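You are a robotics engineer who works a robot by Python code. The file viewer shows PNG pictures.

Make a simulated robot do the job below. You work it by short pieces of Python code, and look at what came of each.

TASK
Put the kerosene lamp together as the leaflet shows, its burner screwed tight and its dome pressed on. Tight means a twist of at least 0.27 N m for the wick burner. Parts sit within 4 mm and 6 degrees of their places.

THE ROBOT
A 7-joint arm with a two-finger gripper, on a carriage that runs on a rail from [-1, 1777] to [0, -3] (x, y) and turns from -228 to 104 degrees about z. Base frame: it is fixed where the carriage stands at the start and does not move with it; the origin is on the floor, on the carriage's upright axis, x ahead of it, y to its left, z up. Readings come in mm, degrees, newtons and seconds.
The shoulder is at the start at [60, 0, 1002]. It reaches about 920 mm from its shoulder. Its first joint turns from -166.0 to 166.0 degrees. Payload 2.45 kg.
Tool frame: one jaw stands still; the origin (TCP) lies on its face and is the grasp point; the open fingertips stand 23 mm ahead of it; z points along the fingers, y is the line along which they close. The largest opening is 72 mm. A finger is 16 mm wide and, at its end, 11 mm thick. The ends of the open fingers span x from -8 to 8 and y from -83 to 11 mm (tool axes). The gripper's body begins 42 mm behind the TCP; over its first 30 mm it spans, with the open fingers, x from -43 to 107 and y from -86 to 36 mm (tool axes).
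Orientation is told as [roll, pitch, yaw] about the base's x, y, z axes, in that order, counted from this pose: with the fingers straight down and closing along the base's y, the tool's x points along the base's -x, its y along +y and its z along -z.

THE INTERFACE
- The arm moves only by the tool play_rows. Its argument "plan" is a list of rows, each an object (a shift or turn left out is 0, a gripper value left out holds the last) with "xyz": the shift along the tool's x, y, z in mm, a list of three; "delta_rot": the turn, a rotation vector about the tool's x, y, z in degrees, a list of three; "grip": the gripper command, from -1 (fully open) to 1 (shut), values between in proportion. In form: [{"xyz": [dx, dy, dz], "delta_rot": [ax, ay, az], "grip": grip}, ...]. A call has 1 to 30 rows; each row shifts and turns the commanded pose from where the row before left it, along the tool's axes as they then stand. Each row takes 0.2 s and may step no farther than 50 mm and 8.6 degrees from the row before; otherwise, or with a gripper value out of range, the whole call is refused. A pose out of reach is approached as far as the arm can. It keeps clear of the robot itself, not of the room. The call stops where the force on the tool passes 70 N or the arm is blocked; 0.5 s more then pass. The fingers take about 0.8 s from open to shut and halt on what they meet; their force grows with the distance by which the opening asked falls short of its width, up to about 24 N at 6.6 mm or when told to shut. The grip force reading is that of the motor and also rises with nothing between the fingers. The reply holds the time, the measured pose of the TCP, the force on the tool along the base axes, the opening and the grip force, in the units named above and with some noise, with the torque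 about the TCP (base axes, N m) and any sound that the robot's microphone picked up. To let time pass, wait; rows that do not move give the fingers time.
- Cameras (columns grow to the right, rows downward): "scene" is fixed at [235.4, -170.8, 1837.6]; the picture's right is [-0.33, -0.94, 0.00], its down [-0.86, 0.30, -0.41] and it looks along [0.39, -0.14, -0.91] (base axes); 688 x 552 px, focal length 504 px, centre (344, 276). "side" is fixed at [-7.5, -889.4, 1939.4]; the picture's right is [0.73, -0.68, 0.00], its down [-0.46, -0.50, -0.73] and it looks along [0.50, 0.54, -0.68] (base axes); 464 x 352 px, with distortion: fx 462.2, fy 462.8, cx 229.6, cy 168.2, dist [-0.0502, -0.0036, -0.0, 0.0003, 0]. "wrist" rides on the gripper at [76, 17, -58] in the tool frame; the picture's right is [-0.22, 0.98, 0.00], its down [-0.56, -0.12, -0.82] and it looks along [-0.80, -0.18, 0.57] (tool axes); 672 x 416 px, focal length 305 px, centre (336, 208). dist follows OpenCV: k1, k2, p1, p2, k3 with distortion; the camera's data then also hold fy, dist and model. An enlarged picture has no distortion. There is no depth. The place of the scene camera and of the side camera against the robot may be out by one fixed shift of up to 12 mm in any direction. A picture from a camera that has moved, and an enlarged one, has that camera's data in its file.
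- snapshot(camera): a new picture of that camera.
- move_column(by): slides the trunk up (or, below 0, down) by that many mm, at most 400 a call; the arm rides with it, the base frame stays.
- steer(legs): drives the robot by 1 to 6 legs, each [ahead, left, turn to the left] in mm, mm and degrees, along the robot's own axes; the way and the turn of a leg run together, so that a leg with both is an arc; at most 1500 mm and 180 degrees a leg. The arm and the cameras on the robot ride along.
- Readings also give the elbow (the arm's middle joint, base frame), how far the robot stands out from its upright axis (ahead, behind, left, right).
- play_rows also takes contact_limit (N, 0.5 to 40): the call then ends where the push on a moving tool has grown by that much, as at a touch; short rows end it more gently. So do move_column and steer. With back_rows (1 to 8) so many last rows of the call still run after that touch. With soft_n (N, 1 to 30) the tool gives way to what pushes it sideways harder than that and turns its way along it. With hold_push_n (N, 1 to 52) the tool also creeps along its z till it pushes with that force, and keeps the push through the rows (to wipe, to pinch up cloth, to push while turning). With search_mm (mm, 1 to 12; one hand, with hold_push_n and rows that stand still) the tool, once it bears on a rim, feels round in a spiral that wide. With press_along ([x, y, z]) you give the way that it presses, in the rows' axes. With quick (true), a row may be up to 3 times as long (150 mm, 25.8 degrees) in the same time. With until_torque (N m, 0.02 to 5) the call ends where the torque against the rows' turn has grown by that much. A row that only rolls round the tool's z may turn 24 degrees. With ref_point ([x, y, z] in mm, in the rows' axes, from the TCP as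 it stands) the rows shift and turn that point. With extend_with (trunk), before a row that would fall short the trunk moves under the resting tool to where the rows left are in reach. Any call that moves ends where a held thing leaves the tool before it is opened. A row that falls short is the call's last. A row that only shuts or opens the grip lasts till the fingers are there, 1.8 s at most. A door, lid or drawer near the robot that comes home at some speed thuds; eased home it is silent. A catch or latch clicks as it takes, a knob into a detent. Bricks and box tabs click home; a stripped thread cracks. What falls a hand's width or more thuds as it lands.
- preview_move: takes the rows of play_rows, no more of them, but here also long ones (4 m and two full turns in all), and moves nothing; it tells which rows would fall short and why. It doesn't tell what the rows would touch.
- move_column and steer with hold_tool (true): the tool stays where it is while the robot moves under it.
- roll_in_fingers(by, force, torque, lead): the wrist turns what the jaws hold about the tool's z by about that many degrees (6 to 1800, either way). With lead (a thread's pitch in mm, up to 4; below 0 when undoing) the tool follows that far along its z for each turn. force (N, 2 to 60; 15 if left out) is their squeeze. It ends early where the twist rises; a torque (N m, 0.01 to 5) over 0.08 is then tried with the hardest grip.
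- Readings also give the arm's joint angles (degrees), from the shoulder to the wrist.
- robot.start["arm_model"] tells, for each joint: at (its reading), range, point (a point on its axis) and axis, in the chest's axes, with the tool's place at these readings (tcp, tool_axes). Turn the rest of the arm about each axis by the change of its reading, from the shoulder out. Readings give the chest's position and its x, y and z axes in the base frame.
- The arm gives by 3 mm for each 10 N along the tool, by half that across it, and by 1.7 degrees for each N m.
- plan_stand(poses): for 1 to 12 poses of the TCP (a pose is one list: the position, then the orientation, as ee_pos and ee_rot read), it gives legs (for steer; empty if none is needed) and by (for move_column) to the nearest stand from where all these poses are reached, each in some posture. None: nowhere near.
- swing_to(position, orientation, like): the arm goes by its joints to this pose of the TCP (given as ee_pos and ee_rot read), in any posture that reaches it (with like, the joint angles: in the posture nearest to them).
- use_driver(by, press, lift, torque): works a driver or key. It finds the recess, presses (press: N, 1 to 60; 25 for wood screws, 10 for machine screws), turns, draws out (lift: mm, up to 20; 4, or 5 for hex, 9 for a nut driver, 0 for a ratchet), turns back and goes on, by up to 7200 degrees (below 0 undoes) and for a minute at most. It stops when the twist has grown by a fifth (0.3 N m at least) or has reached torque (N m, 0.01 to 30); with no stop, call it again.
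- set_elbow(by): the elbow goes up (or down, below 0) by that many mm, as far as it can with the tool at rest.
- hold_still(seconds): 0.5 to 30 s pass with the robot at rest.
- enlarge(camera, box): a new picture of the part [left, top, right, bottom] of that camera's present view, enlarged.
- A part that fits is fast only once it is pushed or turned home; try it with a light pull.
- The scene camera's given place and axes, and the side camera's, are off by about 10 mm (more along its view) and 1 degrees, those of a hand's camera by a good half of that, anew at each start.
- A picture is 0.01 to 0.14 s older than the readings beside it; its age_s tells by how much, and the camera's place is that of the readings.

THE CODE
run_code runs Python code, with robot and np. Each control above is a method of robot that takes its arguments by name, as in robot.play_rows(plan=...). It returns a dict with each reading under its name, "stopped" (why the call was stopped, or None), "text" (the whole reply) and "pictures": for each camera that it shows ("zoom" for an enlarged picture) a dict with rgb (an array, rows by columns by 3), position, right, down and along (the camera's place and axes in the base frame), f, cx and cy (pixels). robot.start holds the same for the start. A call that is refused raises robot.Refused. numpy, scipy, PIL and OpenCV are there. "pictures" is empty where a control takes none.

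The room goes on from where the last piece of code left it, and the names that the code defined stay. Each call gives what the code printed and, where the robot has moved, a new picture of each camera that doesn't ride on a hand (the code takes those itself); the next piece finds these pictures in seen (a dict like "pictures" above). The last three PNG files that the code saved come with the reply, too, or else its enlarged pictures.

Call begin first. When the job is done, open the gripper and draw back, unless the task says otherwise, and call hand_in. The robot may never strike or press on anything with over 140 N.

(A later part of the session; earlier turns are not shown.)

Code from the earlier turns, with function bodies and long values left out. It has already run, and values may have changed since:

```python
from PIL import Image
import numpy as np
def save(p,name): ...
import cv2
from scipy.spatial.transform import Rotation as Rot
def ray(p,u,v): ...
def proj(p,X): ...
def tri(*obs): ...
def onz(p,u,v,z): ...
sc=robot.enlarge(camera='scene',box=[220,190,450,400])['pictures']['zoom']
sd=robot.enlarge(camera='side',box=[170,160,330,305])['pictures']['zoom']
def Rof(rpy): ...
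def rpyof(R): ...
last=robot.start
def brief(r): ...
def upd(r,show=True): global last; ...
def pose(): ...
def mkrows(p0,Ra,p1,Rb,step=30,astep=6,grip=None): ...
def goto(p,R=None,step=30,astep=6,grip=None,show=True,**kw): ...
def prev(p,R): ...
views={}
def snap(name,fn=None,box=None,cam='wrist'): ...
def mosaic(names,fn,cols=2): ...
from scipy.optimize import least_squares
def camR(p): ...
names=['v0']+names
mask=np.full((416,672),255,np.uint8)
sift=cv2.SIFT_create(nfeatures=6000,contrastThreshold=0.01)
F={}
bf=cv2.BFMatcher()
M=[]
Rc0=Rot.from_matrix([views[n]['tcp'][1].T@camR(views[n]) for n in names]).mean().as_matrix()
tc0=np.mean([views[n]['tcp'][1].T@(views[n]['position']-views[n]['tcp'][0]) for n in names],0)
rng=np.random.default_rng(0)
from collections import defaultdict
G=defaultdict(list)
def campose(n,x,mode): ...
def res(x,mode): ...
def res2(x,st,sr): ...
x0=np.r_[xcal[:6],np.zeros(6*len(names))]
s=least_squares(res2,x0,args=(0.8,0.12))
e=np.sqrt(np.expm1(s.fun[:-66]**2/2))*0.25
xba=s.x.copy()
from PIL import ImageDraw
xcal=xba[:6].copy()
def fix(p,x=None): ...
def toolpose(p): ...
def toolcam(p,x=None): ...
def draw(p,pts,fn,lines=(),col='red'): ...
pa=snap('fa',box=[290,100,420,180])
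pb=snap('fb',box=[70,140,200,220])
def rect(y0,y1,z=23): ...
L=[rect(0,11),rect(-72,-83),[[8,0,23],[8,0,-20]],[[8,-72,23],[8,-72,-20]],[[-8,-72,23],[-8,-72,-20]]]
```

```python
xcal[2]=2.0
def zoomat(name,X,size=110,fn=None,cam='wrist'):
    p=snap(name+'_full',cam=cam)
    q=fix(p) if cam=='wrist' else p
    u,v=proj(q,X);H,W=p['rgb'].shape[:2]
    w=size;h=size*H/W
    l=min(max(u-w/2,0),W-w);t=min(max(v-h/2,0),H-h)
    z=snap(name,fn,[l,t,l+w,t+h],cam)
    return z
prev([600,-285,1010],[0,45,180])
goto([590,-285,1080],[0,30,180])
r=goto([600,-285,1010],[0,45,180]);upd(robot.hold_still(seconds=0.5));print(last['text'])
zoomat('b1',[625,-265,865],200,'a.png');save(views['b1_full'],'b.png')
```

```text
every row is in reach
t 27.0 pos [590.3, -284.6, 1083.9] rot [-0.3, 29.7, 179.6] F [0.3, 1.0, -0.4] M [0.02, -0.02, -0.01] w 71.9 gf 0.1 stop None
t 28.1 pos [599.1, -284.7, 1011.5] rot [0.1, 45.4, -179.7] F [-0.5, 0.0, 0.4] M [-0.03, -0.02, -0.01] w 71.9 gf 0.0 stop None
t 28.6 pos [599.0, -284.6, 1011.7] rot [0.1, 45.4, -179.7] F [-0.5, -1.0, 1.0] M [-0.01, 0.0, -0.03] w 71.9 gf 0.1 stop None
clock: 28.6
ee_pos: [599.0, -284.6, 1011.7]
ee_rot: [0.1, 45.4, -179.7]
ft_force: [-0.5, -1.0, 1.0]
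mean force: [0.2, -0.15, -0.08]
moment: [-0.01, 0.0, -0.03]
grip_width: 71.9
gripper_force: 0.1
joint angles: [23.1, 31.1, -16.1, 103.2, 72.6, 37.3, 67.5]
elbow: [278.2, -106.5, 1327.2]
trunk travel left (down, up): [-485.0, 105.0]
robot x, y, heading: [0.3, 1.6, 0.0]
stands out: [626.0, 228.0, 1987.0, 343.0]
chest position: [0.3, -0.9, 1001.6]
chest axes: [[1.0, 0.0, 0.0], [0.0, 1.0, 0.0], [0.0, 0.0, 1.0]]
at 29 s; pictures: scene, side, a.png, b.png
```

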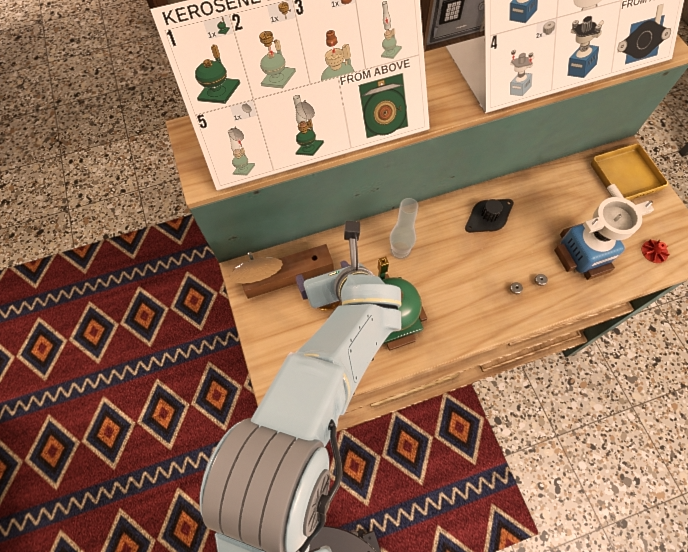

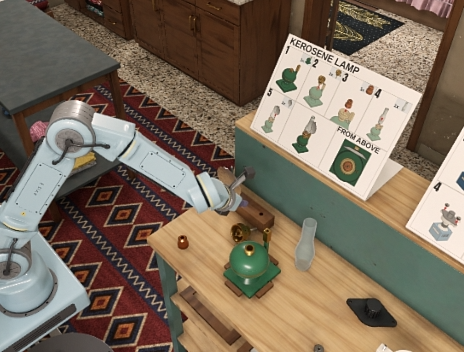

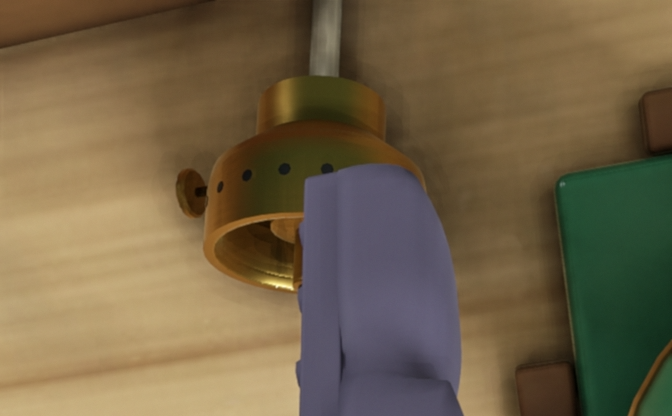

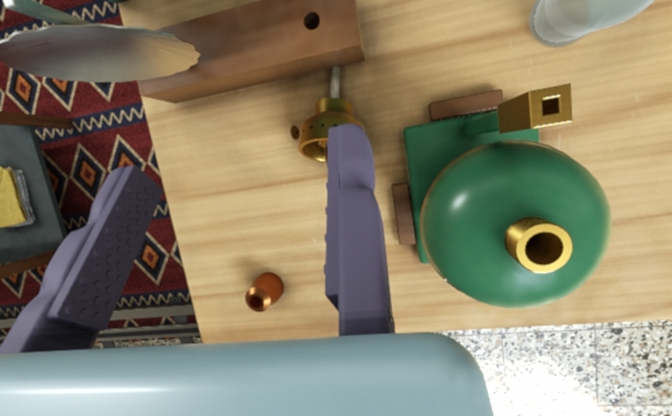

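```python
NECK=[537,-379,971];SOCK=[602,-378,985];HOLE=[698,-268,888];DOME=[472,-169,865];BUR=[628,-265,865]
zoomat('n1',NECK,150);zoomat('s1',SOCK,150);zoomat('h1',HOLE,150);zoomat('d1',DOME,150)
mosaic(['n1','s1','h1','d1'],'a.png')
r=goto([570,-310,1040],[0,45,180]);upd(robot.hold_still(seconds=0.5))
zoomat('b2',BUR,170,'b.png');save(views['b2_full'],'c.png')
```

```text
t 29.5 pos [572.8, -308.5, 1038.5] rot [-0.2, 44.9, -180.0] F [-0.2, 0.4, 0.5] M [0.02, -0.01, 0.0] w 71.9 gf 0.1 stop None
t 30.0 pos [572.6, -308.5, 1038.6] rot [-0.2, 44.9, -180.0] F [-0.5, 0.4, -0.9] M [-0.02, -0.02, -0.02] w 71.9 gf 0.0 stop None
at 30 s; pictures: scene, side, a.png, b.png, c.png
```

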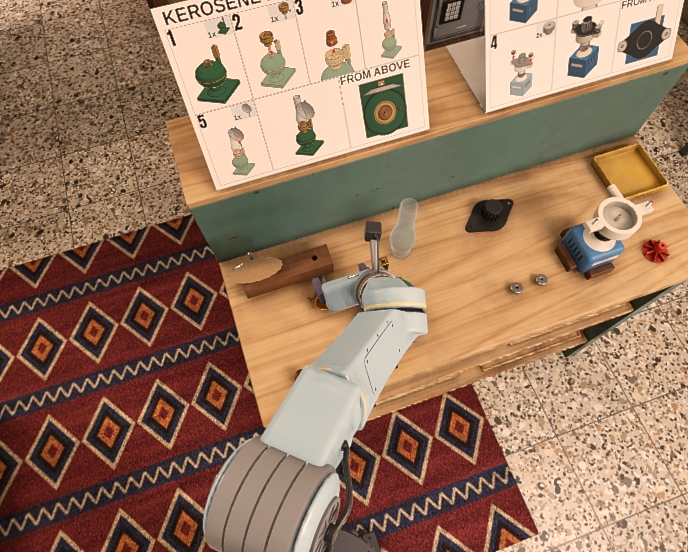

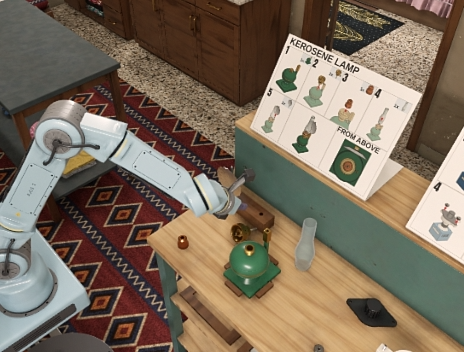

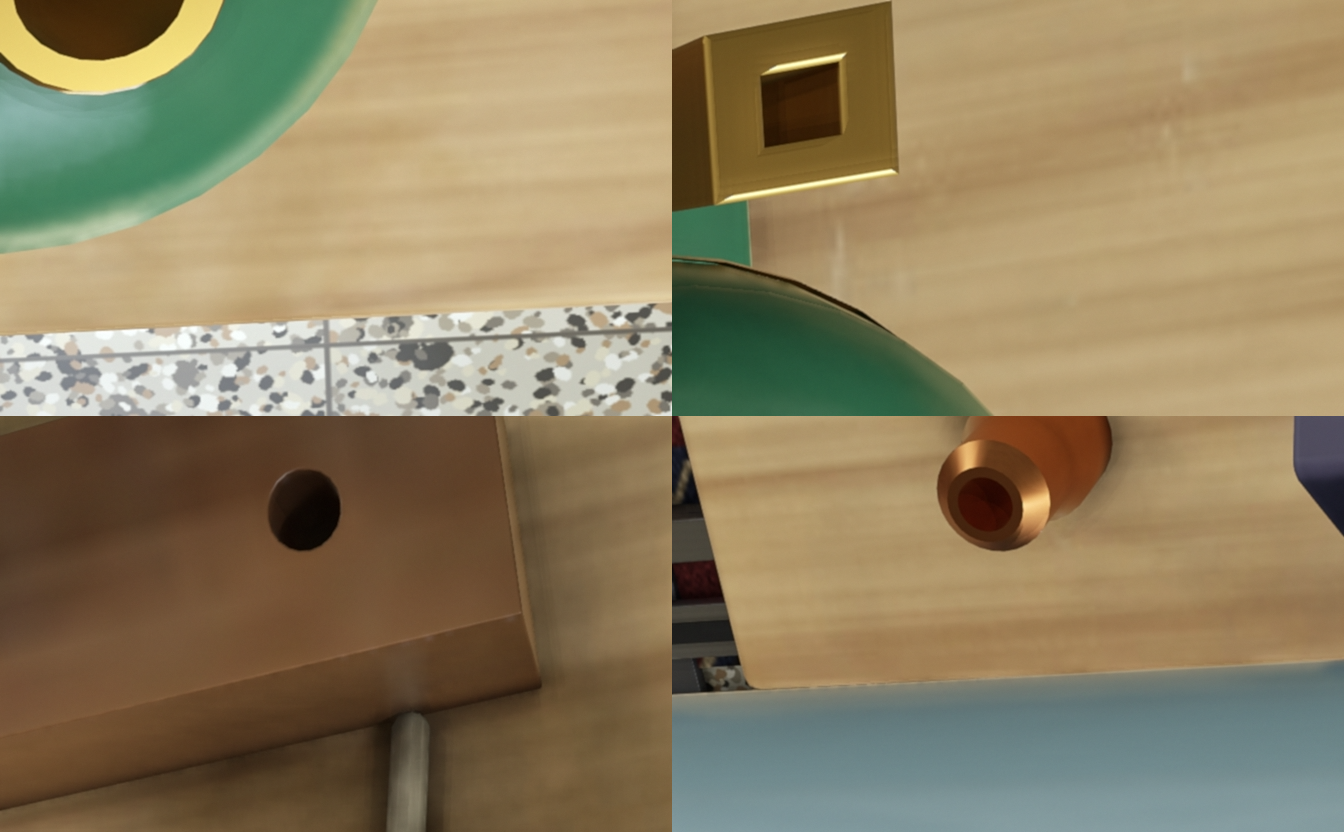

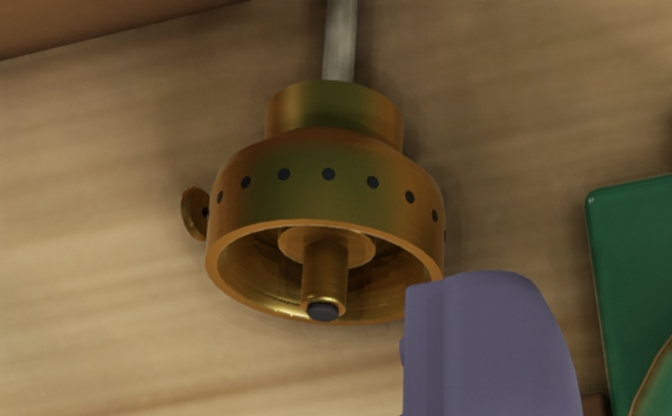

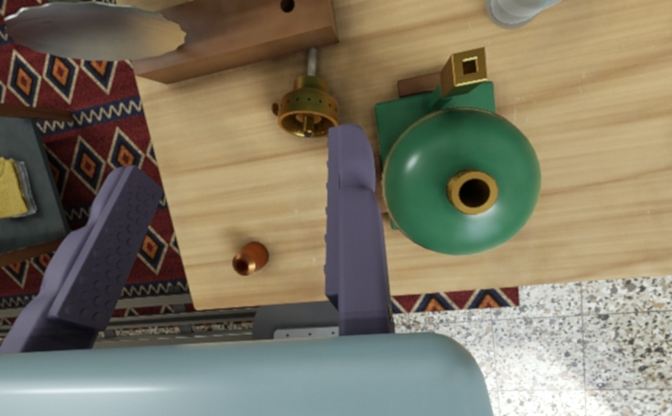

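```python
def T(*obs):
    X,e=tri(*[(fix(views[n]),u,v) for n,u,v in obs]);print(X,e);return X
print('neck');NECK=T(('b1_full',545,248),('b2_full',474,193),('v1',301,169),('v2',173,138),('v4',374,100),('v5',294,201),('v7',388,101),('v8',502,77),('v9',353,87))
print('sock');SOCK=T(('b1_full',550,105),('b2_full',470,67),('v1',318,223),('v2',209,212),('v6',441,194),('v7',456,41))
print('hole');HOLE=T(('h1',304,94),('b2_full',287,5),('v1',415,215),('v3',447,248),('v5',479,160))
print('dome');DOME=T(('d1',313,88),('b2_full',241,266),('v1',498,27),('v3',554,21),('v4',559,111),('v8',270,132),('v9',196,140))
print('chim top');CHT=T(('v1',270,298),('v2',161,302),('v4',203,218),('v6',534,270))
print('refl top');RFT=T(('v1',541,265),('v2',483,266),('v3',629,311),('v4',451,302))
print('table corner');T(('d1',76,271),('b2_full',190,310),('v4',646,97),('v8',227,170),('v9',172,171))
print('stand corner top');T(('h1',521,198),('v1',391,205),('v3',415,233),('v5',444,157))
zoomat('n2',NECK,150);zoomat('s2',SOCK,150);zoomat('h2',HOLE,150);zoomat('d2',DOME,150)
mosaic(['n2','s2','h2','d2'],'a.png')
```

```text
neck
[ 550.07 -371.45  935.14] [2.55 1.12 3.48 1.14 1.07 1.   0.93 2.05 1.54]
sock
[ 617.6  -371.17  949.76] [1.46 0.37 0.87 1.6  0.51 1.6 ]
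hole
[ 718.31 -256.18  847.47] [1.56 0.85 1.45 1.36 1.92]
dome
[ 486.83 -152.64  834.73] [3.01 2.17 3.72 1.22 2.6  6.17 1.72]
chim top
[ 696.79 -452.01  987.76] [1.79 1.33 1.47 1.94]
refl top
[ 710.43 -132.36  966.03] [0.86 0.53 0.35 0.76]
table corner
[419.17 -43.78 791.51] [4.64 4.78 3.44 3.98 3.67]
stand corner top
[ 702.43 -289.83  827.24] [3.64 5.88 3.95 5.76]
at 30 s; pictures: a.png
```

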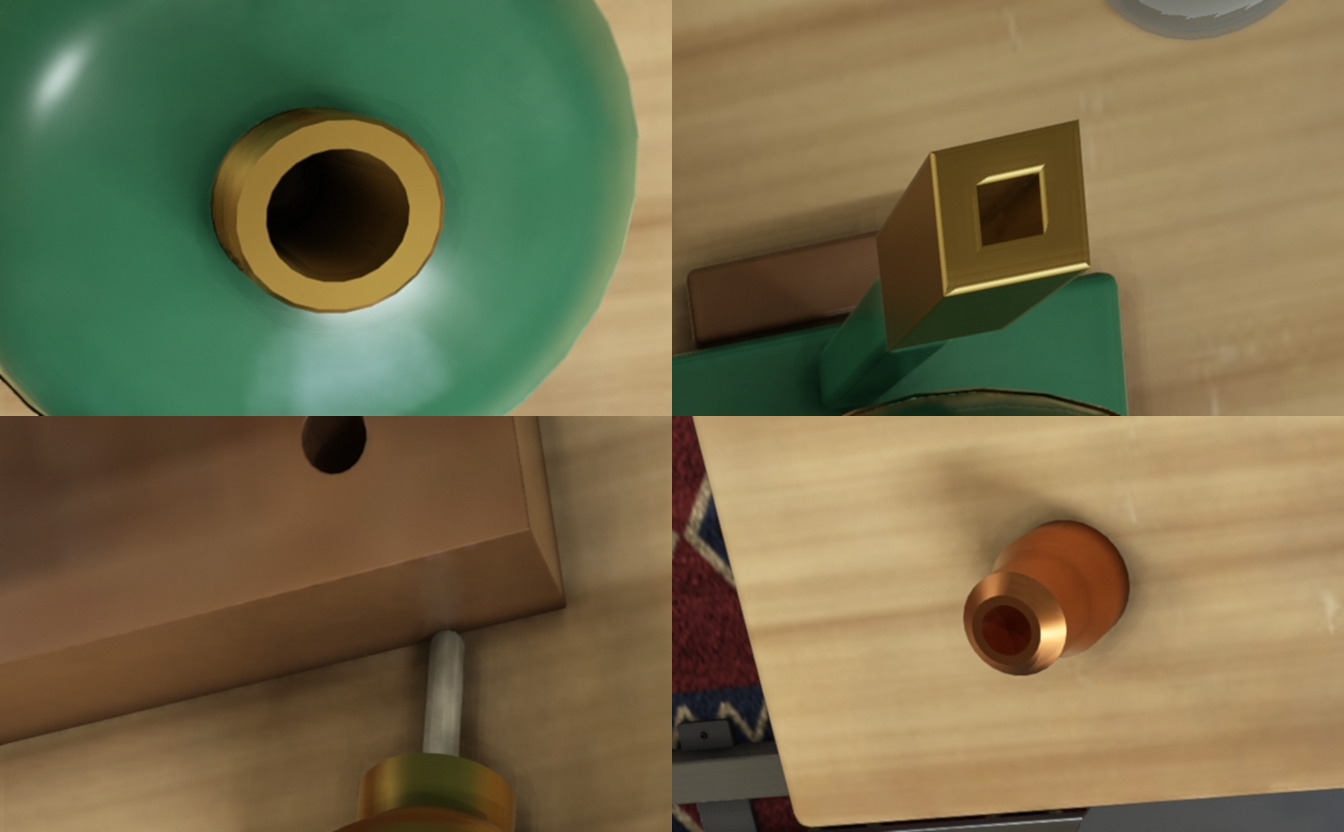

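```python
def feats(n):
    g=cv2.cvtColor(views[n]['rgb'],cv2.COLOR_RGB2GRAY)
    k,d=sift.detectAndCompute(g,mask);F[n]=(np.array([x.pt for x in k]),d)
def matchall(names):
    G={}
    for n in names:
        if n not in F: feats(n)
    for i,a in enumerate(names):
        for b in names[i+1:]:
            if (a,b) in MC: 
                if len(MC[(a,b)][0])>=4: G[(a,b)]=MC[(a,b)]
                continue
            ms=bf.knnMatch(F[a][1],F[b][1],k=2);L=[];pa,pb=fix(views[a]),fix(views[b])
            for m,m2 in ms:
                if m.distance<0.75*m2.distance:
                    ua=F[a][0][m.queryIdx];ub=F[b][0][m.trainIdx]
                    X,e=tri((pa,*ua),(pb,*ub))
                    da=(X-pa['position'])@pa['along']
                    if da>80 and da<3000 and X[2]>-100 and e[0]/da<0.008: L.append((ua,ub,da))
            near=[l for l in L if l[2]<600];far=[l for l in L if l[2]>=600]
            L=[near[i] for i in rng.permutation(len(near))[:80]]+[far[i] for i in rng.permutation(len(far))[:40]]
            MC[(a,b)]=(np.array([l[0] for l in L]),np.array([l[1] for l in L]))
            if len(L)>=4: G[(a,b)]=MC[(a,b)]
    return G
MC={}
names=['v%d'%i for i in range(10)]+['b1_full','b2_full']
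G=matchall(names)
print({k:len(v[0]) for k,v in G.items() if 'full' in k[1]})
x0=np.r_[xba,np.zeros(12)]
s=least_squares(res2,x0,args=(0.6,0.08))
print(s.x[:6],np.sqrt(np.diag(np.linalg.inv(s.jac.T@s.jac)))[:6])
e=np.sqrt(np.expm1(s.fun[:-6*len(names)-6]**2/2))*0.25;print(np.median(e))
for i,n in enumerate(names):
    p=views[n];t,R=p['tcp']
    print(n,s.x[6+6*i:12+6*i],'tcp-cam',t+R@tc0-p['position'],Rot.from_matrix(R@Rc0@camR(p).T).as_rotvec(degrees=True))
xba=s.x.copy()
```

```text
{('v1', 'b1_full'): 11, ('v1', 'b2_full'): 14, ('v2', 'b1_full'): 21, ('v2', 'b2_full'): 27, ('v3', 'b1_full'): 25, ('v3', 'b2_full'): 26, ('v4', 'b1_full'): 24, ('v4', 'b2_full'): 32, ('v5', 'b1_full'): 12, ('v5', 'b2_full'): 13, ('v6', 'b1_full'): 42, ('v6', 'b2_full'): 50, ('v7', 'b1_full'): 21, ('v7', 'b2_full'): 26, ('v8', 'b1_full'): 80, ('v8', 'b2_full'): 76, ('v9', 'b1_full'): 69, ('v9', 'b2_full'): 79, ('b1_full', 'b2_full'): 120}
[-5.54  2.12  5.32  0.05 -1.01  0.55] [0.43 0.25 0.76 0.03 0.05 0.06]
0.1567706245218013
v0 [-0.66 -0.64  0.11  0.01  0.1   0.03] tcp-cam [-1.14 -1.95  1.03] [0.07 0.12 0.14]
v1 [-0.02  0.4  -0.32 -0.01  0.   -0.  ] tcp-cam [-1.05 -0.11 -0.9 ] [-0.03 -0.08 -0.03]
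v2 [-0.67 -0.5   1.12 -0.01 -0.09  0.04] tcp-cam [-1.1  -0.72  1.77] [-0.11  0.    0.1 ]
v3 [ 1.18  0.55  0.23  0.1  -0.03 -0.05] tcp-cam [ 0.67  0.26 -0.48] [ 0.04 -0.07 -0.07]
v4 [-0.15  0.34 -0.16  0.04  0.01 -0.03] tcp-cam [-1.43 -0.21 -0.47] [-0.02  0.02 -0.02]
v5 [ 0.53 -0.26 -0.56 -0.1   0.11 -0.05] tcp-cam [ 0.36 -1.28 -0.68] [ 0.03  0.05 -0.01]
v6 [ 0.14 -0.59 -0.1  -0.06 -0.03  0.02] tcp-cam [-0.09 -1.79 -0.17] [ 0.   -0.07 -0.1 ]
v7 [-0.13  1.43 -0.29 -0.03  0.06 -0.07] tcp-cam [ 0.41 -0.26  0.66] [ 0.04  0.06 -0.18]
v8 [-1.22 -0.04 -0.29 -0.03 -0.11  0.07] tcp-cam [-0.55 -0.63  0.33] [-0.03  0.05  0.19]
v9 [ 0.06 -0.18 -0.3   0.1  -0.03  0.04] tcp-cam [-0.15 -1.42 -1.27] [-0.   -0.   -0.02]
b1_full [ 1.15 -0.16  0.99 -0.06 -0.04 -0.03] tcp-cam [ 1.85 -2.12  1.85] [ 0.   -0.03 -0.  ]
b2_full [-0.21 -0.35 -0.42  0.02  0.04 -0.04] tcp-cam [ 1.34 -2.28  0.17] [ 0.11  0.06 -0.11]
at 30 s; pictures: none, as the robot has not moved
```

```python
xcal=xba[:6].copy()
Image.fromarray(np.vstack([draw(toolcam(pa),[],None,L),draw(toolcam(pb),[],None,L)])).save('a.png')
print('neck');NECK=T(('n2',338,215),('b1_full',545,248),('b2_full',474,193),('v1',301,169),('v2',173,138),('v4',374,100),('v5',294,201),('v7',388,101),('v8',502,77),('v9',353,87))
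print('sock');SOCK=T(('s2',339,207),('s1',131,102),('v1',318,223),('v2',209,212),('v6',441,194),('v7',456,41))
print('hole');HOLE=T(('h1',304,94),('h2',334,22),('v1',415,215),('v3',447,248),('v5',479,160))
print('dome');DOME=T(('d1',313,88),('d2',334,212),('v1',498,27),('v3',554,21),('v4',559,111),('v8',270,132),('v9',196,140))
print('chim top');CHT=T(('v1',270,298),('v2',161,302),('v4',203,218),('v6',534,270))
print('refl top');RFT=T(('v1',541,265),('v2',483,266),('v3',629,311),('v4',451,302))
print('table corner');T(('d1',76,271),('b2_full',190,310),('v4',646,97),('v8',227,170),('v9',172,171))
```

```text
neck
[ 550.42 -371.34  932.27] [0.04 1.33 0.27 3.2  1.32 1.05 1.06 0.71 1.81 1.18]
sock
[ 617.97 -371.04  947.02] [1.31 0.66 0.41 1.88 0.6  2.05]
hole
[ 719.98 -256.1   842.71] [1.2  1.08 1.28 1.59 1.3 ]
dome
[ 487.06 -152.6   831.16] [2.1  1.05 3.76 1.26 2.28 5.44 2.41]
chim top
[ 696.55 -451.52  984.82] [1.75 1.42 1.54 1.89]
refl top
[ 710.07 -132.47  962.99] [0.92 0.47 0.14 0.58]
table corner
[419.74 -44.36 788.84] [3.67 4.73 3.14 3.58 3.9 ]
at 30 s; pictures: a.png
```

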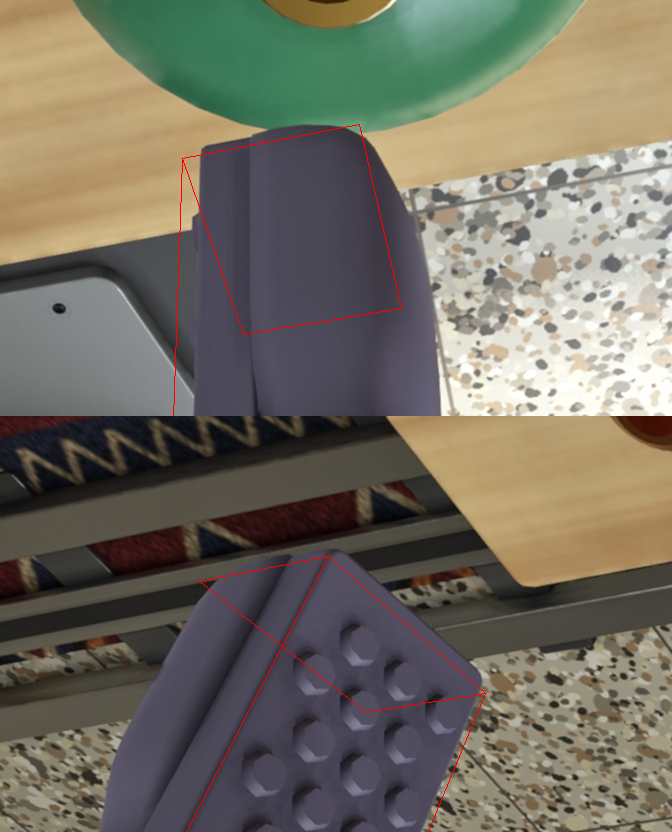

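```python
xcal[:3]=[-5.3,1.7,4.7]
P=[]
for (a,b),(ua,ub) in G.items():
    pa_,pb_=fix(views[a]),fix(views[b])
    if np.linalg.norm(pa_['position']-pb_['position'])<80 or a=='v0': continue
    for x,y in zip(ua,ub):
        X,e=tri((pa_,*x),(pb_,*y))
        if 780<X[2]<820 and e[0]<1: P.append(X)
P=np.array(P);print(len(P),np.percentile(P[:,2],[10,25,50,75,90]))
from scipy.ndimage import map_coordinates,gaussian_filter
def basis(n):
    n=np.array(n,float);n/=np.linalg.norm(n);a=np.cross(n,[0,1,0.]) if abs(n[1])<0.9 else np.cross(n,[1.,0,0]);a/=np.linalg.norm(a);return a,np.cross(n,a),n
def circ(c,n,r,N=60):
    a,b,n=basis(n);t=np.linspace(0,2*np.pi,N+1)
    return np.array(c)+r*(np.outer(np.cos(t),a)+np.outer(np.sin(t),b))
def V(n):
    p=views[n]
    return fix(p) if np.linalg.norm(p['position']-p['tcp'][0])<200 else p
def overlay(n,lines,X=None,half=None,scale=1):
    p=V(n);im=Image.fromarray(p['rgb']);q=dict(p)
    if X is not None:
        u,v=proj(p,X);l,t=int(u-half),int(v-half);im=im.crop((l,t,l+2*half,t+2*half)).resize((2*half*scale,2*half*scale),Image.BICUBIC)
        q['cx']=(p['cx']-l)*scale;q['cy']=(p['cy']-t)*scale;q['f']=p['f']*scale
    q['rgb']=np.array(im)
    return draw(q,[],None,lines)
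def grid(ims,fn,cols=4):
    ims=list(ims)
    while len(ims)%cols: ims.append(np.zeros_like(ims[0]))
    Image.fromarray(np.vstack([np.hstack(ims[i:i+cols]) for i in range(0,len(ims),cols)])).save(fn)
grid([overlay(n,[circ(NECK,[0,0,1],7),circ(NECK,[0,0,1],10)],NECK,35,4) for n in ['v1','v2','v4','v5','v7','v8','v9','b1_full','b2_full']],'a.png',3)
```

```text
880 [791.77 794.85 797.65 799.94 804.09]
at 30 s; pictures: a.png
```

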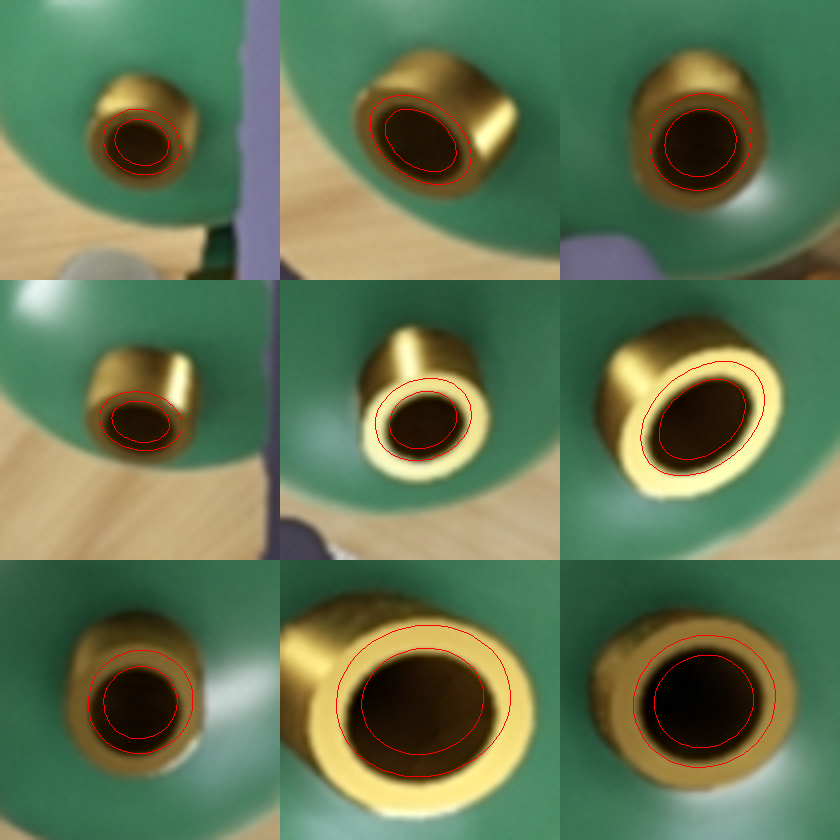

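```python
NECK=np.array([550.0,-371.4,932.5]);TZ=798
pts=[(NECK,(504,273),(231,213)),(SOCK,(471,186),(273,172)),(HOLE,(290,178),(258,131)),(DOME,(258,486),(67,189)),(CHT,(539,41),(377,151)),(RFT,(120,166),(188,18))]
def fixc(p,x):
    q=dict(p);q['position']=p['position']+x[:3];R=Rot.from_rotvec(x[3:],degrees=True).as_matrix()@camR(p)
    q['right'],q['down'],q['along']=R.T;return q
CX={}
for k,(nm,p) in enumerate([('scene',sc),('side',sd)]):
    def f(x): return np.r_[np.concatenate([(proj(fixc(p,x),t[0])-t[1+k])/1.2 for t in pts]),x[:3]/12,x[3:]/1.0]
    s=least_squares(f,np.zeros(6));CX[nm]=s.x;print(nm,s.x,s.fun[:12]*1.2)
def V(n):
    p=views[n]
    if np.linalg.norm(p['position']-[235.4,-170.8,1837.6])<5: return fixc(p,CX['scene'])
    if np.linalg.norm(p['position']-[-7.5,-889.4,1939.4])<5: return fixc(p,CX['side'])
    return fix(p)
def T(*obs):
    X,e=tri(*[(V(n),u,v) for n,u,v in obs]);print(X,e);return X
sc['tcp']=sd['tcp']=None;views['sc']=sc;views['sd']=sd
print('tube top');TT=T(('b2',323,312),('sc',327,300),('sd',196,180),('v1',411,151),('v3',445,175),('v5',423,109))
print('wick end');print(onz(V('h2'),449,219,TZ+4),onz(V('h1'),411,301,TZ+4))
WE=onz(V('h2'),449,219,TZ+4)
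ax=(WE-TT)/np.linalg.norm(WE-TT);print(ax,np.linalg.norm(WE-TT))
def burner(TT,ax,R=28,s0=5,s1=22):
    return [circ(TT+ax*s0,ax,R),circ(TT+ax*s1,ax,R),circ(TT+ax*42,ax,17),[TT,TT+ax*90]]
grid([overlay('b2',burner(TT,ax)),overlay('b1',burner(TT,ax))],'a.png',2)
grid([overlay(n,burner(TT,ax),TT+ax*30,50,4) for n in ['v1','v3','v5','v6']]+[overlay(n,burner(TT,ax),TT+ax*30,66,3)[:,:][0:396,0:396].copy() for n in []],'b.png',2)
```

```text
scene [  3.82   1.27 -12.15   0.75  -0.11   0.12] [ 0.73  0.29  0.69 -0.7  -0.03 -0.38 -2.5  -0.05 -1.03 -0.87  2.03  1.66]
side [-3.39 -4.9  -7.33  0.08  0.26 -0.5 ] [-0.49 -0.02  0.24 -0.67  0.41 -0.47  0.66 -0.52  0.5   1.26 -1.35  0.43]
tube top
[ 613.03 -253.22  838.44] [3.27 4.51 5.03 2.   4.37 8.58]
wick end
[ 695.13 -263.21  802.  ] [ 692.92 -262.99  802.  ]
[ 0.91 -0.11 -0.4 ] 90.37790772021714
at 30 s; pictures: a.png, b.png
```

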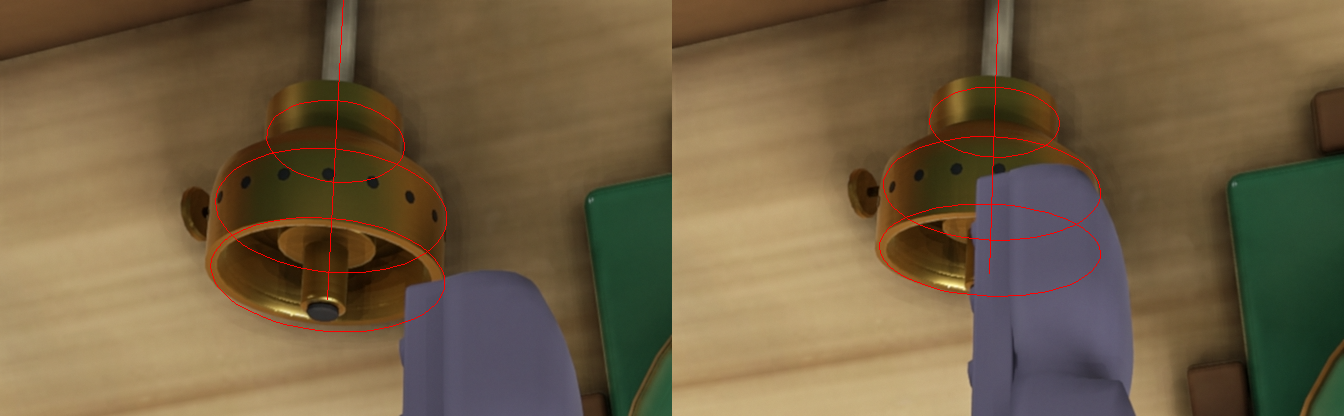

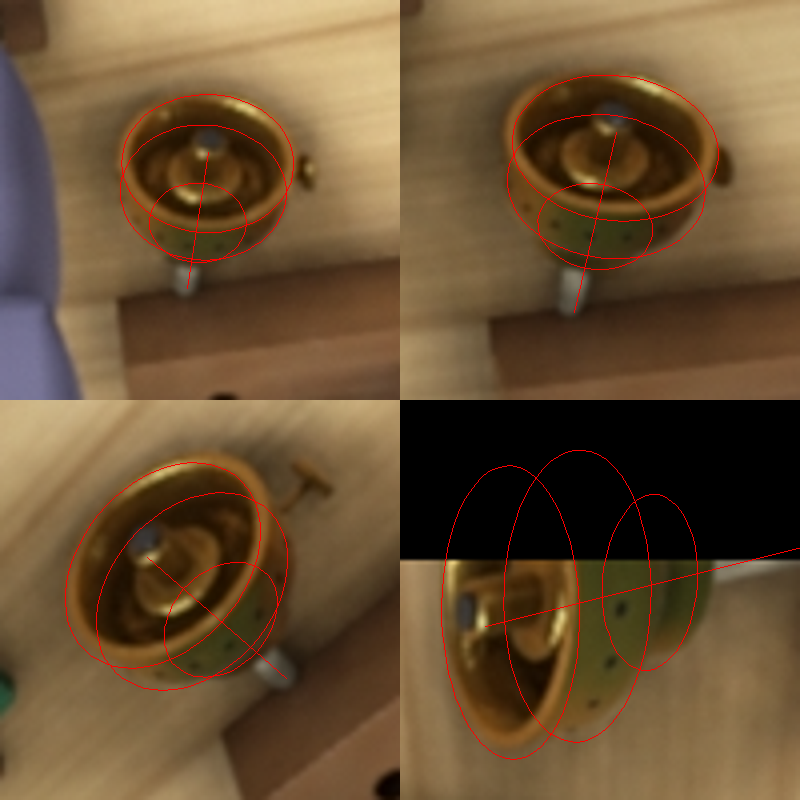

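```python
def cropcam(n,X,half,scale):
    p=V(n);q=dict(p);u,v=proj(p,X);l,t=int(u-half),int(v-half)
    q['cx']=(p['cx']-l)*scale;q['cy']=(p['cy']-t)*scale;q['f']=p['f']*scale;return q
C={n:cropcam(n,TT+ax*30,50,4) for n in ['v1','v3','v5','v6']}
TT2,e=tri((V('b2'),323,312),(V('sc'),327,300),(V('sd'),173*0+196,180),(C['v1'],209,140),(C['v3'],212,116),(C['v5'],144,140),(C['v6'],66,210));print(TT2,e)
TT2,e=tri((V('b2'),323,312),(V('sc'),327,300),(C['v1'],209,140),(C['v3'],212,116),(C['v5'],144,140),(C['v6'],66,210));print(TT2,e)
def circdist(p,c,n,r,uv):
    Q=proj(p,circ(c,n,r,720));uv=np.array(uv,float)
    d=uv[:,None]-Q[None];i=np.argmin((d**2).sum(-1),1);tq=Q[(i+1)%720]-Q[(i-1)%720];tq/=np.linalg.norm(tq,axis=1)[:,None]
    dd=d[np.arange(len(uv)),i];e=dd[:,0]*tq[:,1]-dd[:,1]*tq[:,0]
    return e*((np.array(c)-p['position'])@p['along'])/p['f']
rim=[(V('b2'),[(205,258),(214,240),(250,223),(320,218),(390,234),(430,258),(222,290),(260,312),(330,325)]),
(C['v1'],[(118,160),(205,93),(295,160),(205,231),(140,112),(270,115)]),
(C['v3'],[(104,140),(200,73),(319,150),(215,213)]),
(C['v5'],[(190,53),(272,120),(67,190),(130,262),(225,215),(110,90)]),
(C['v6'],[(42,200),(110,348),(178,200)])]
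def axof(a,b): return np.array([np.cos(np.radians(b))*np.cos(np.radians(a)),np.cos(np.radians(b))*np.sin(np.radians(a)),-np.sin(np.radians(b))])
def f(x):
    a=axof(x[3],x[4]);c=x[:3]
    out=[circdist(p,c,a,x[5],uv) for p,uv in rim]
    for X in (TT2,WE):
        d=X-c;out.append((d-a*(d@a))*1.0)
    return np.concatenate(out)
s=least_squares(f,np.r_[TT+5*ax,-7,24,28],diff_step=None,x_scale=1,jac='3-point');print(s.x,s.fun)
RC=s.x[:3];ax=axof(*s.x[3:5]);RR=s.x[5];print((TT2-RC)@ax,(WE-RC)@ax)
def burner(RC,ax,R=28.5):
    return [circ(RC,ax,R),circ(RC+ax*19,ax,R),circ(RC+ax*43,ax,17),circ(RC+ax*30,ax,17),[RC-ax*8,RC+ax*87]]
grid([overlay('b2',burner(RC,ax,RR)),overlay('b1',burner(RC,ax,RR))],'a.png',2)
grid([overlay(n,burner(RC,ax,RR),TT+ax*30,50,4) for n in ['v1','v3','v5','v6','sc','sd']],'b.png',3)
```

```text
[ 611.01 -251.74  832.2 ] [1.77 0.4  1.31 1.01 1.33 0.53 1.62]
[ 610.47 -251.52  833.61] [1.2  0.32 0.97 1.79 0.38 1.43]
[ 618.89 -252.73  831.23   -8.45   20.97   29.45] [ 0.62  0.86  0.51  0.09 -0.64 -1.29  0.28  0.5   0.11  0.69 -1.12 -1.26  1.11  0.35 -1.45  1.5  -0.11 -0.93 -1.    0.1   0.95 -0.56  0.36  0.17  1.36  1.05
 -1.2  -0.57 -0.29 -0.   -0.76  0.21  0.8   0.23]
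-8.790373296725054 82.32103938613217
at 30 s; pictures: a.png, b.png
```

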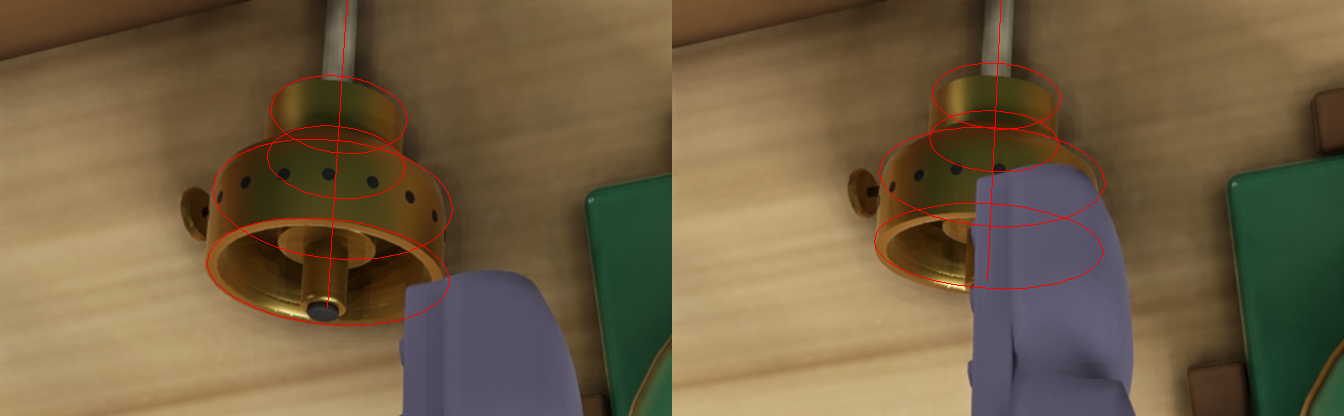

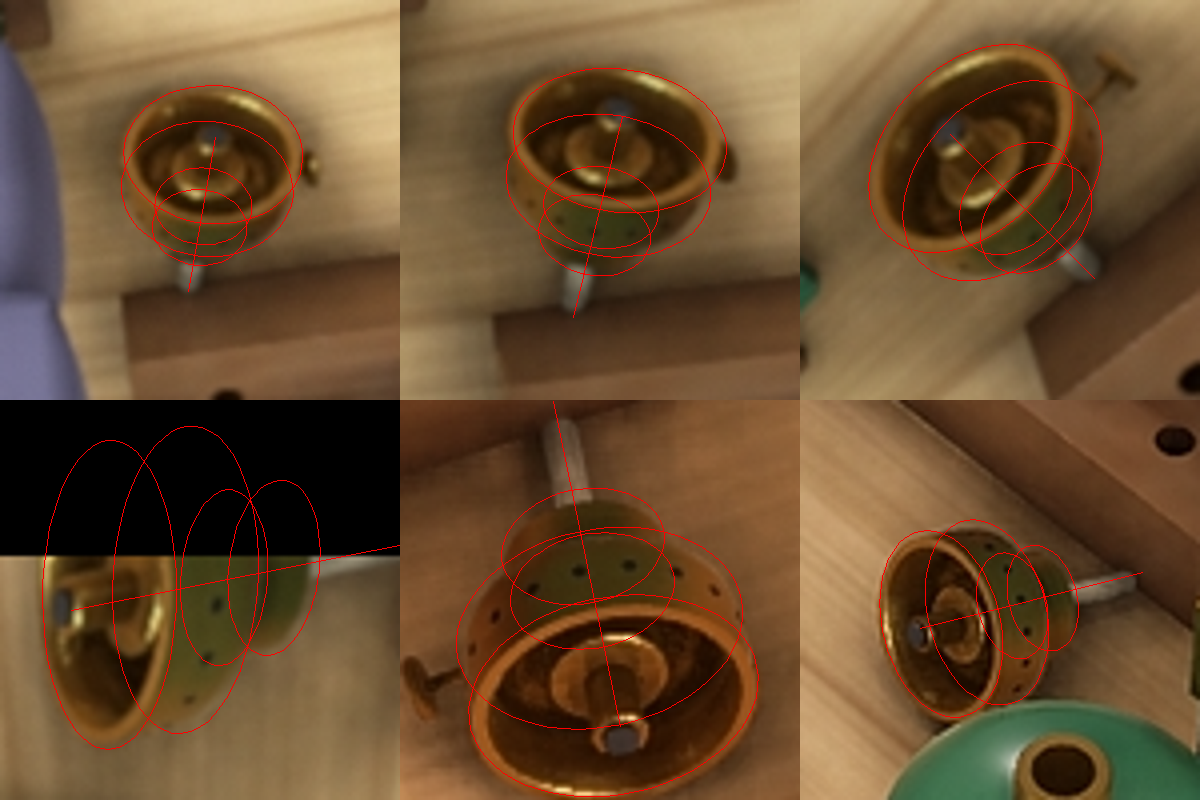

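```python
t,R=pose()
def zoomat(name,X,size=110,fn=None,cam='wrist'):
    p=snap(name+'_full',cam=cam)
    q=V(name+'_full')
    u,v=proj(q,X);H,W=p['rgb'].shape[:2]
    w=size;h=size*H/W
    l=min(max(u-w/2,0),W-w);t=min(max(v-h/2,0),H-h)
    z=snap(name,fn,[l,t,l+w,t+h],cam)
    return z
zoomat('hs',t-70*R[:,2],130,cam='side');zoomat('hc',t-70*R[:,2],170,cam='scene')
def tl(P): return t+np.array(P,float)@R.T
Ls=[tl(circ([0,0,z],[0,0,1],36)) for z in(-42,-72,-110,-150)]+[tl([[-43,-86,-42],[-43,36,-42],[107,36,-42],[107,-86,-42],[-43,-86,-42]]),tl([[0,0,23],[0,0,-181]])]
Image.fromarray(overlay('hs',Ls)).resize((928,704)).save('a.png');Image.fromarray(overlay('hc',Ls)).save('b.png')
print('knob');KN=T(('b2',194,213),('b1',189,192),('sc',279,290),('v5',460,85))
d=KN-RC;print(d@ax,d-ax*(d@ax),np.linalg.norm(d-ax*(d@ax)))
print('wall');print(onz(V('sc'),45,191,TZ),onz(V('sc'),660,5,TZ))
for z in(875,885):
    pass
grid([overlay(n,[circ([550,-371.4,z],[0,0,1],r) for z,r in[(880,60)]]) for n in['v2','v4','b2_full','v6']],'c.png',2)
```

```text
knob
[ 641.2  -217.27  817.67] [1.4  0.33 3.17 2.13]
20.602029908330955 [ 3.29 38.28 -6.19] 38.916075748290034
wall
[800.8  -56.71 798.  ] [ 795.39 -633.33  798.  ]
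at 30 s; pictures: a.png, b.png, c.png
```

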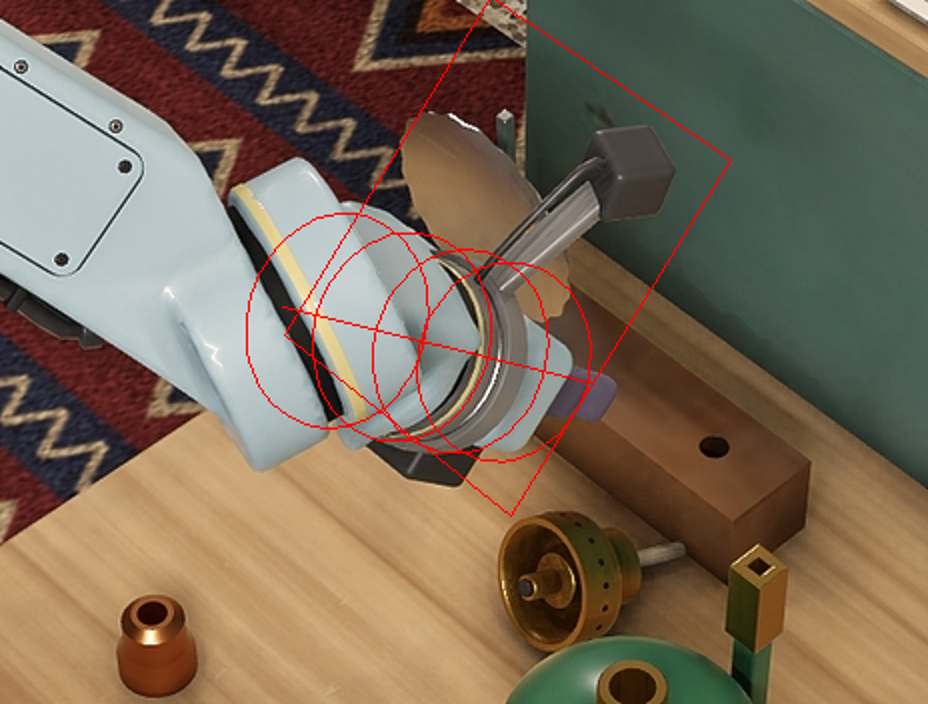

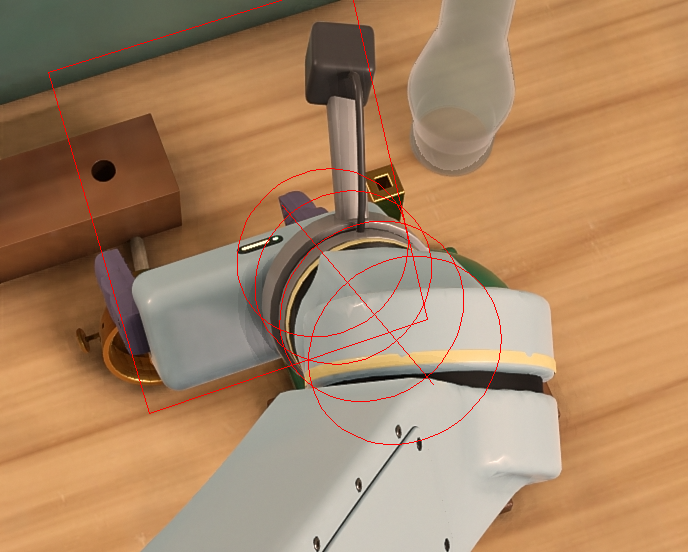

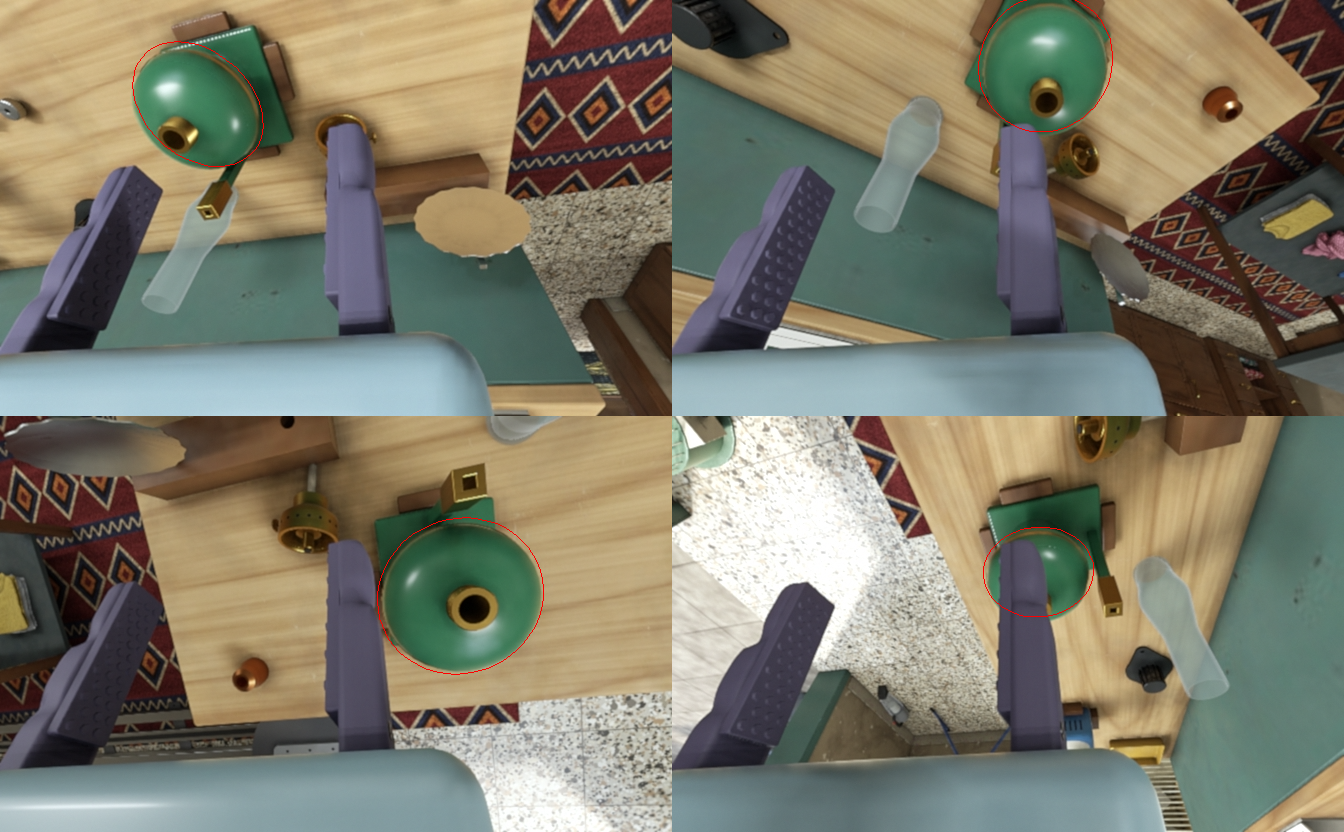

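```python
goto([560,-260,1080],[0,0,180],show=False)
goto([560,-260,1080],[0,0,-90],show=False)
goto([560,-260,1080],[0,0,-8],show=False)
r=goto([625,-200,960],[0,10,-8]);upd(robot.hold_still(seconds=0.5));print(last['joint angles'])
zoomat('b3',RC+ax*20,230,'a.png');save(views['b3_full'],'b.png')
```

```text
t 40.0 pos [623.6, -199.5, 960.7] rot [-0.2, 10.0, -8.3] F [0.1, 0.2, -0.1] M [0.01, -0.04, 0.01] w 71.9 gf 0.1 stop None
t 40.5 pos [623.6, -199.6, 960.8] rot [-0.1, 10.0, -8.3] F [-0.6, 0.5, 0.0] M [0.01, -0.02, -0.02] w 71.9 gf 0.1 stop None
[19.8, 46.9, 1.6, 70.1, -28.4, 86.5, -34.4]
at 40 s; pictures: scene, side, a.png, b.png
```

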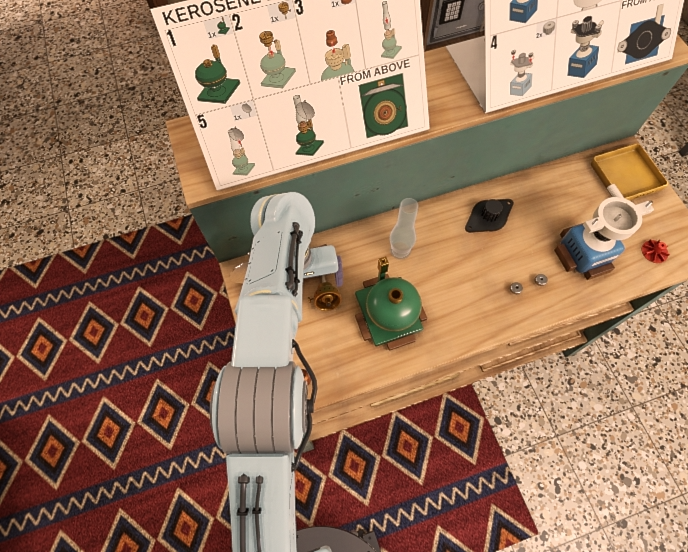

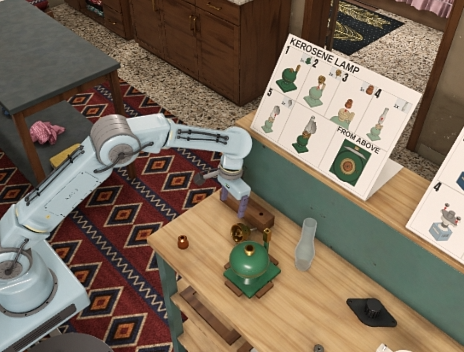

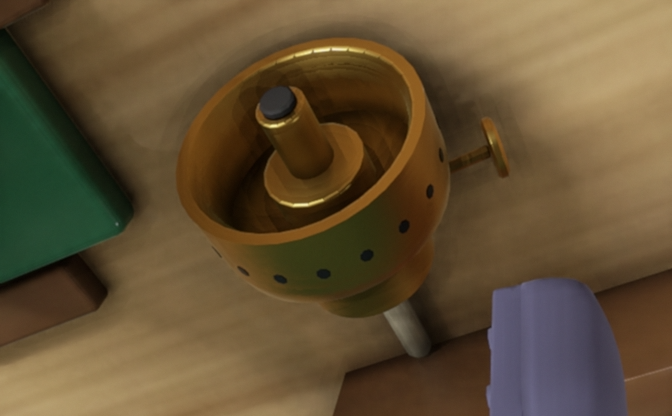

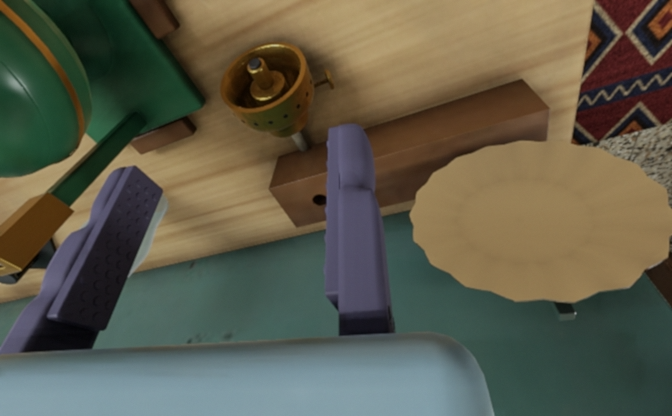

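```python
KN=T(('b3',496,147),('b2',194,213),('b1',189,192))
d=KN-RC;print(d@ax,d-ax*(d@ax),np.linalg.norm(d-ax*(d@ax)))
Image.fromarray(overlay('b3',burner(RC,ax,RR))).save('a.png')
rf=[(V('b3_full'),[(411,220),(432,177),(481,149),(545,140),(610,150),(660,182),(657,268),(598,295),(515,301),(450,278),(420,246)]),
(V('v1'),[(476,221),(490,204),(525,198),(560,207),(580,232),(565,254),(525,256),(490,243)]),
(V('v2'),[(414,218),(430,194),(470,187),(510,196),(532,222),(515,249),(470,255),(430,243)]),
(V('b2_full'),[(5,25),(50,8),(110,7),(160,15),(186,35),(150,53),(90,59),(30,48)])]
def f(x):
    a=axof(x[3],x[4]);return np.concatenate([circdist(p,x[:3],a,x[5],uv) for p,uv in rf])
s=least_squares(f,[697,-132,905,0,0,48],jac='3-point');print(s.x,s.fun)
RFC=s.x.copy()
```

```text
[ 641.68 -216.46  814.9 ] [1.07 1.5  0.44]
21.92101525886585 [ 2.54 39.27 -8.49] 40.257287606210745
[ 699.83 -130.31  908.42   -0.84   -3.83   55.33] [-0.53 -0.67  0.39  1.01  1.87  0.85 -0.2  -0.93  0.75  0.56 -0.91  0.58 -0.23  0.13  0.27 -1.88  2.53  0.86  0.78  0.29  2.16  0.19  0.01 -1.3   0.38 -1.04
 -0.11  0.41 -1.04 -0.74  0.54 -1.55 -3.21 -0.31  0.03]
at 40 s; pictures: a.png
```

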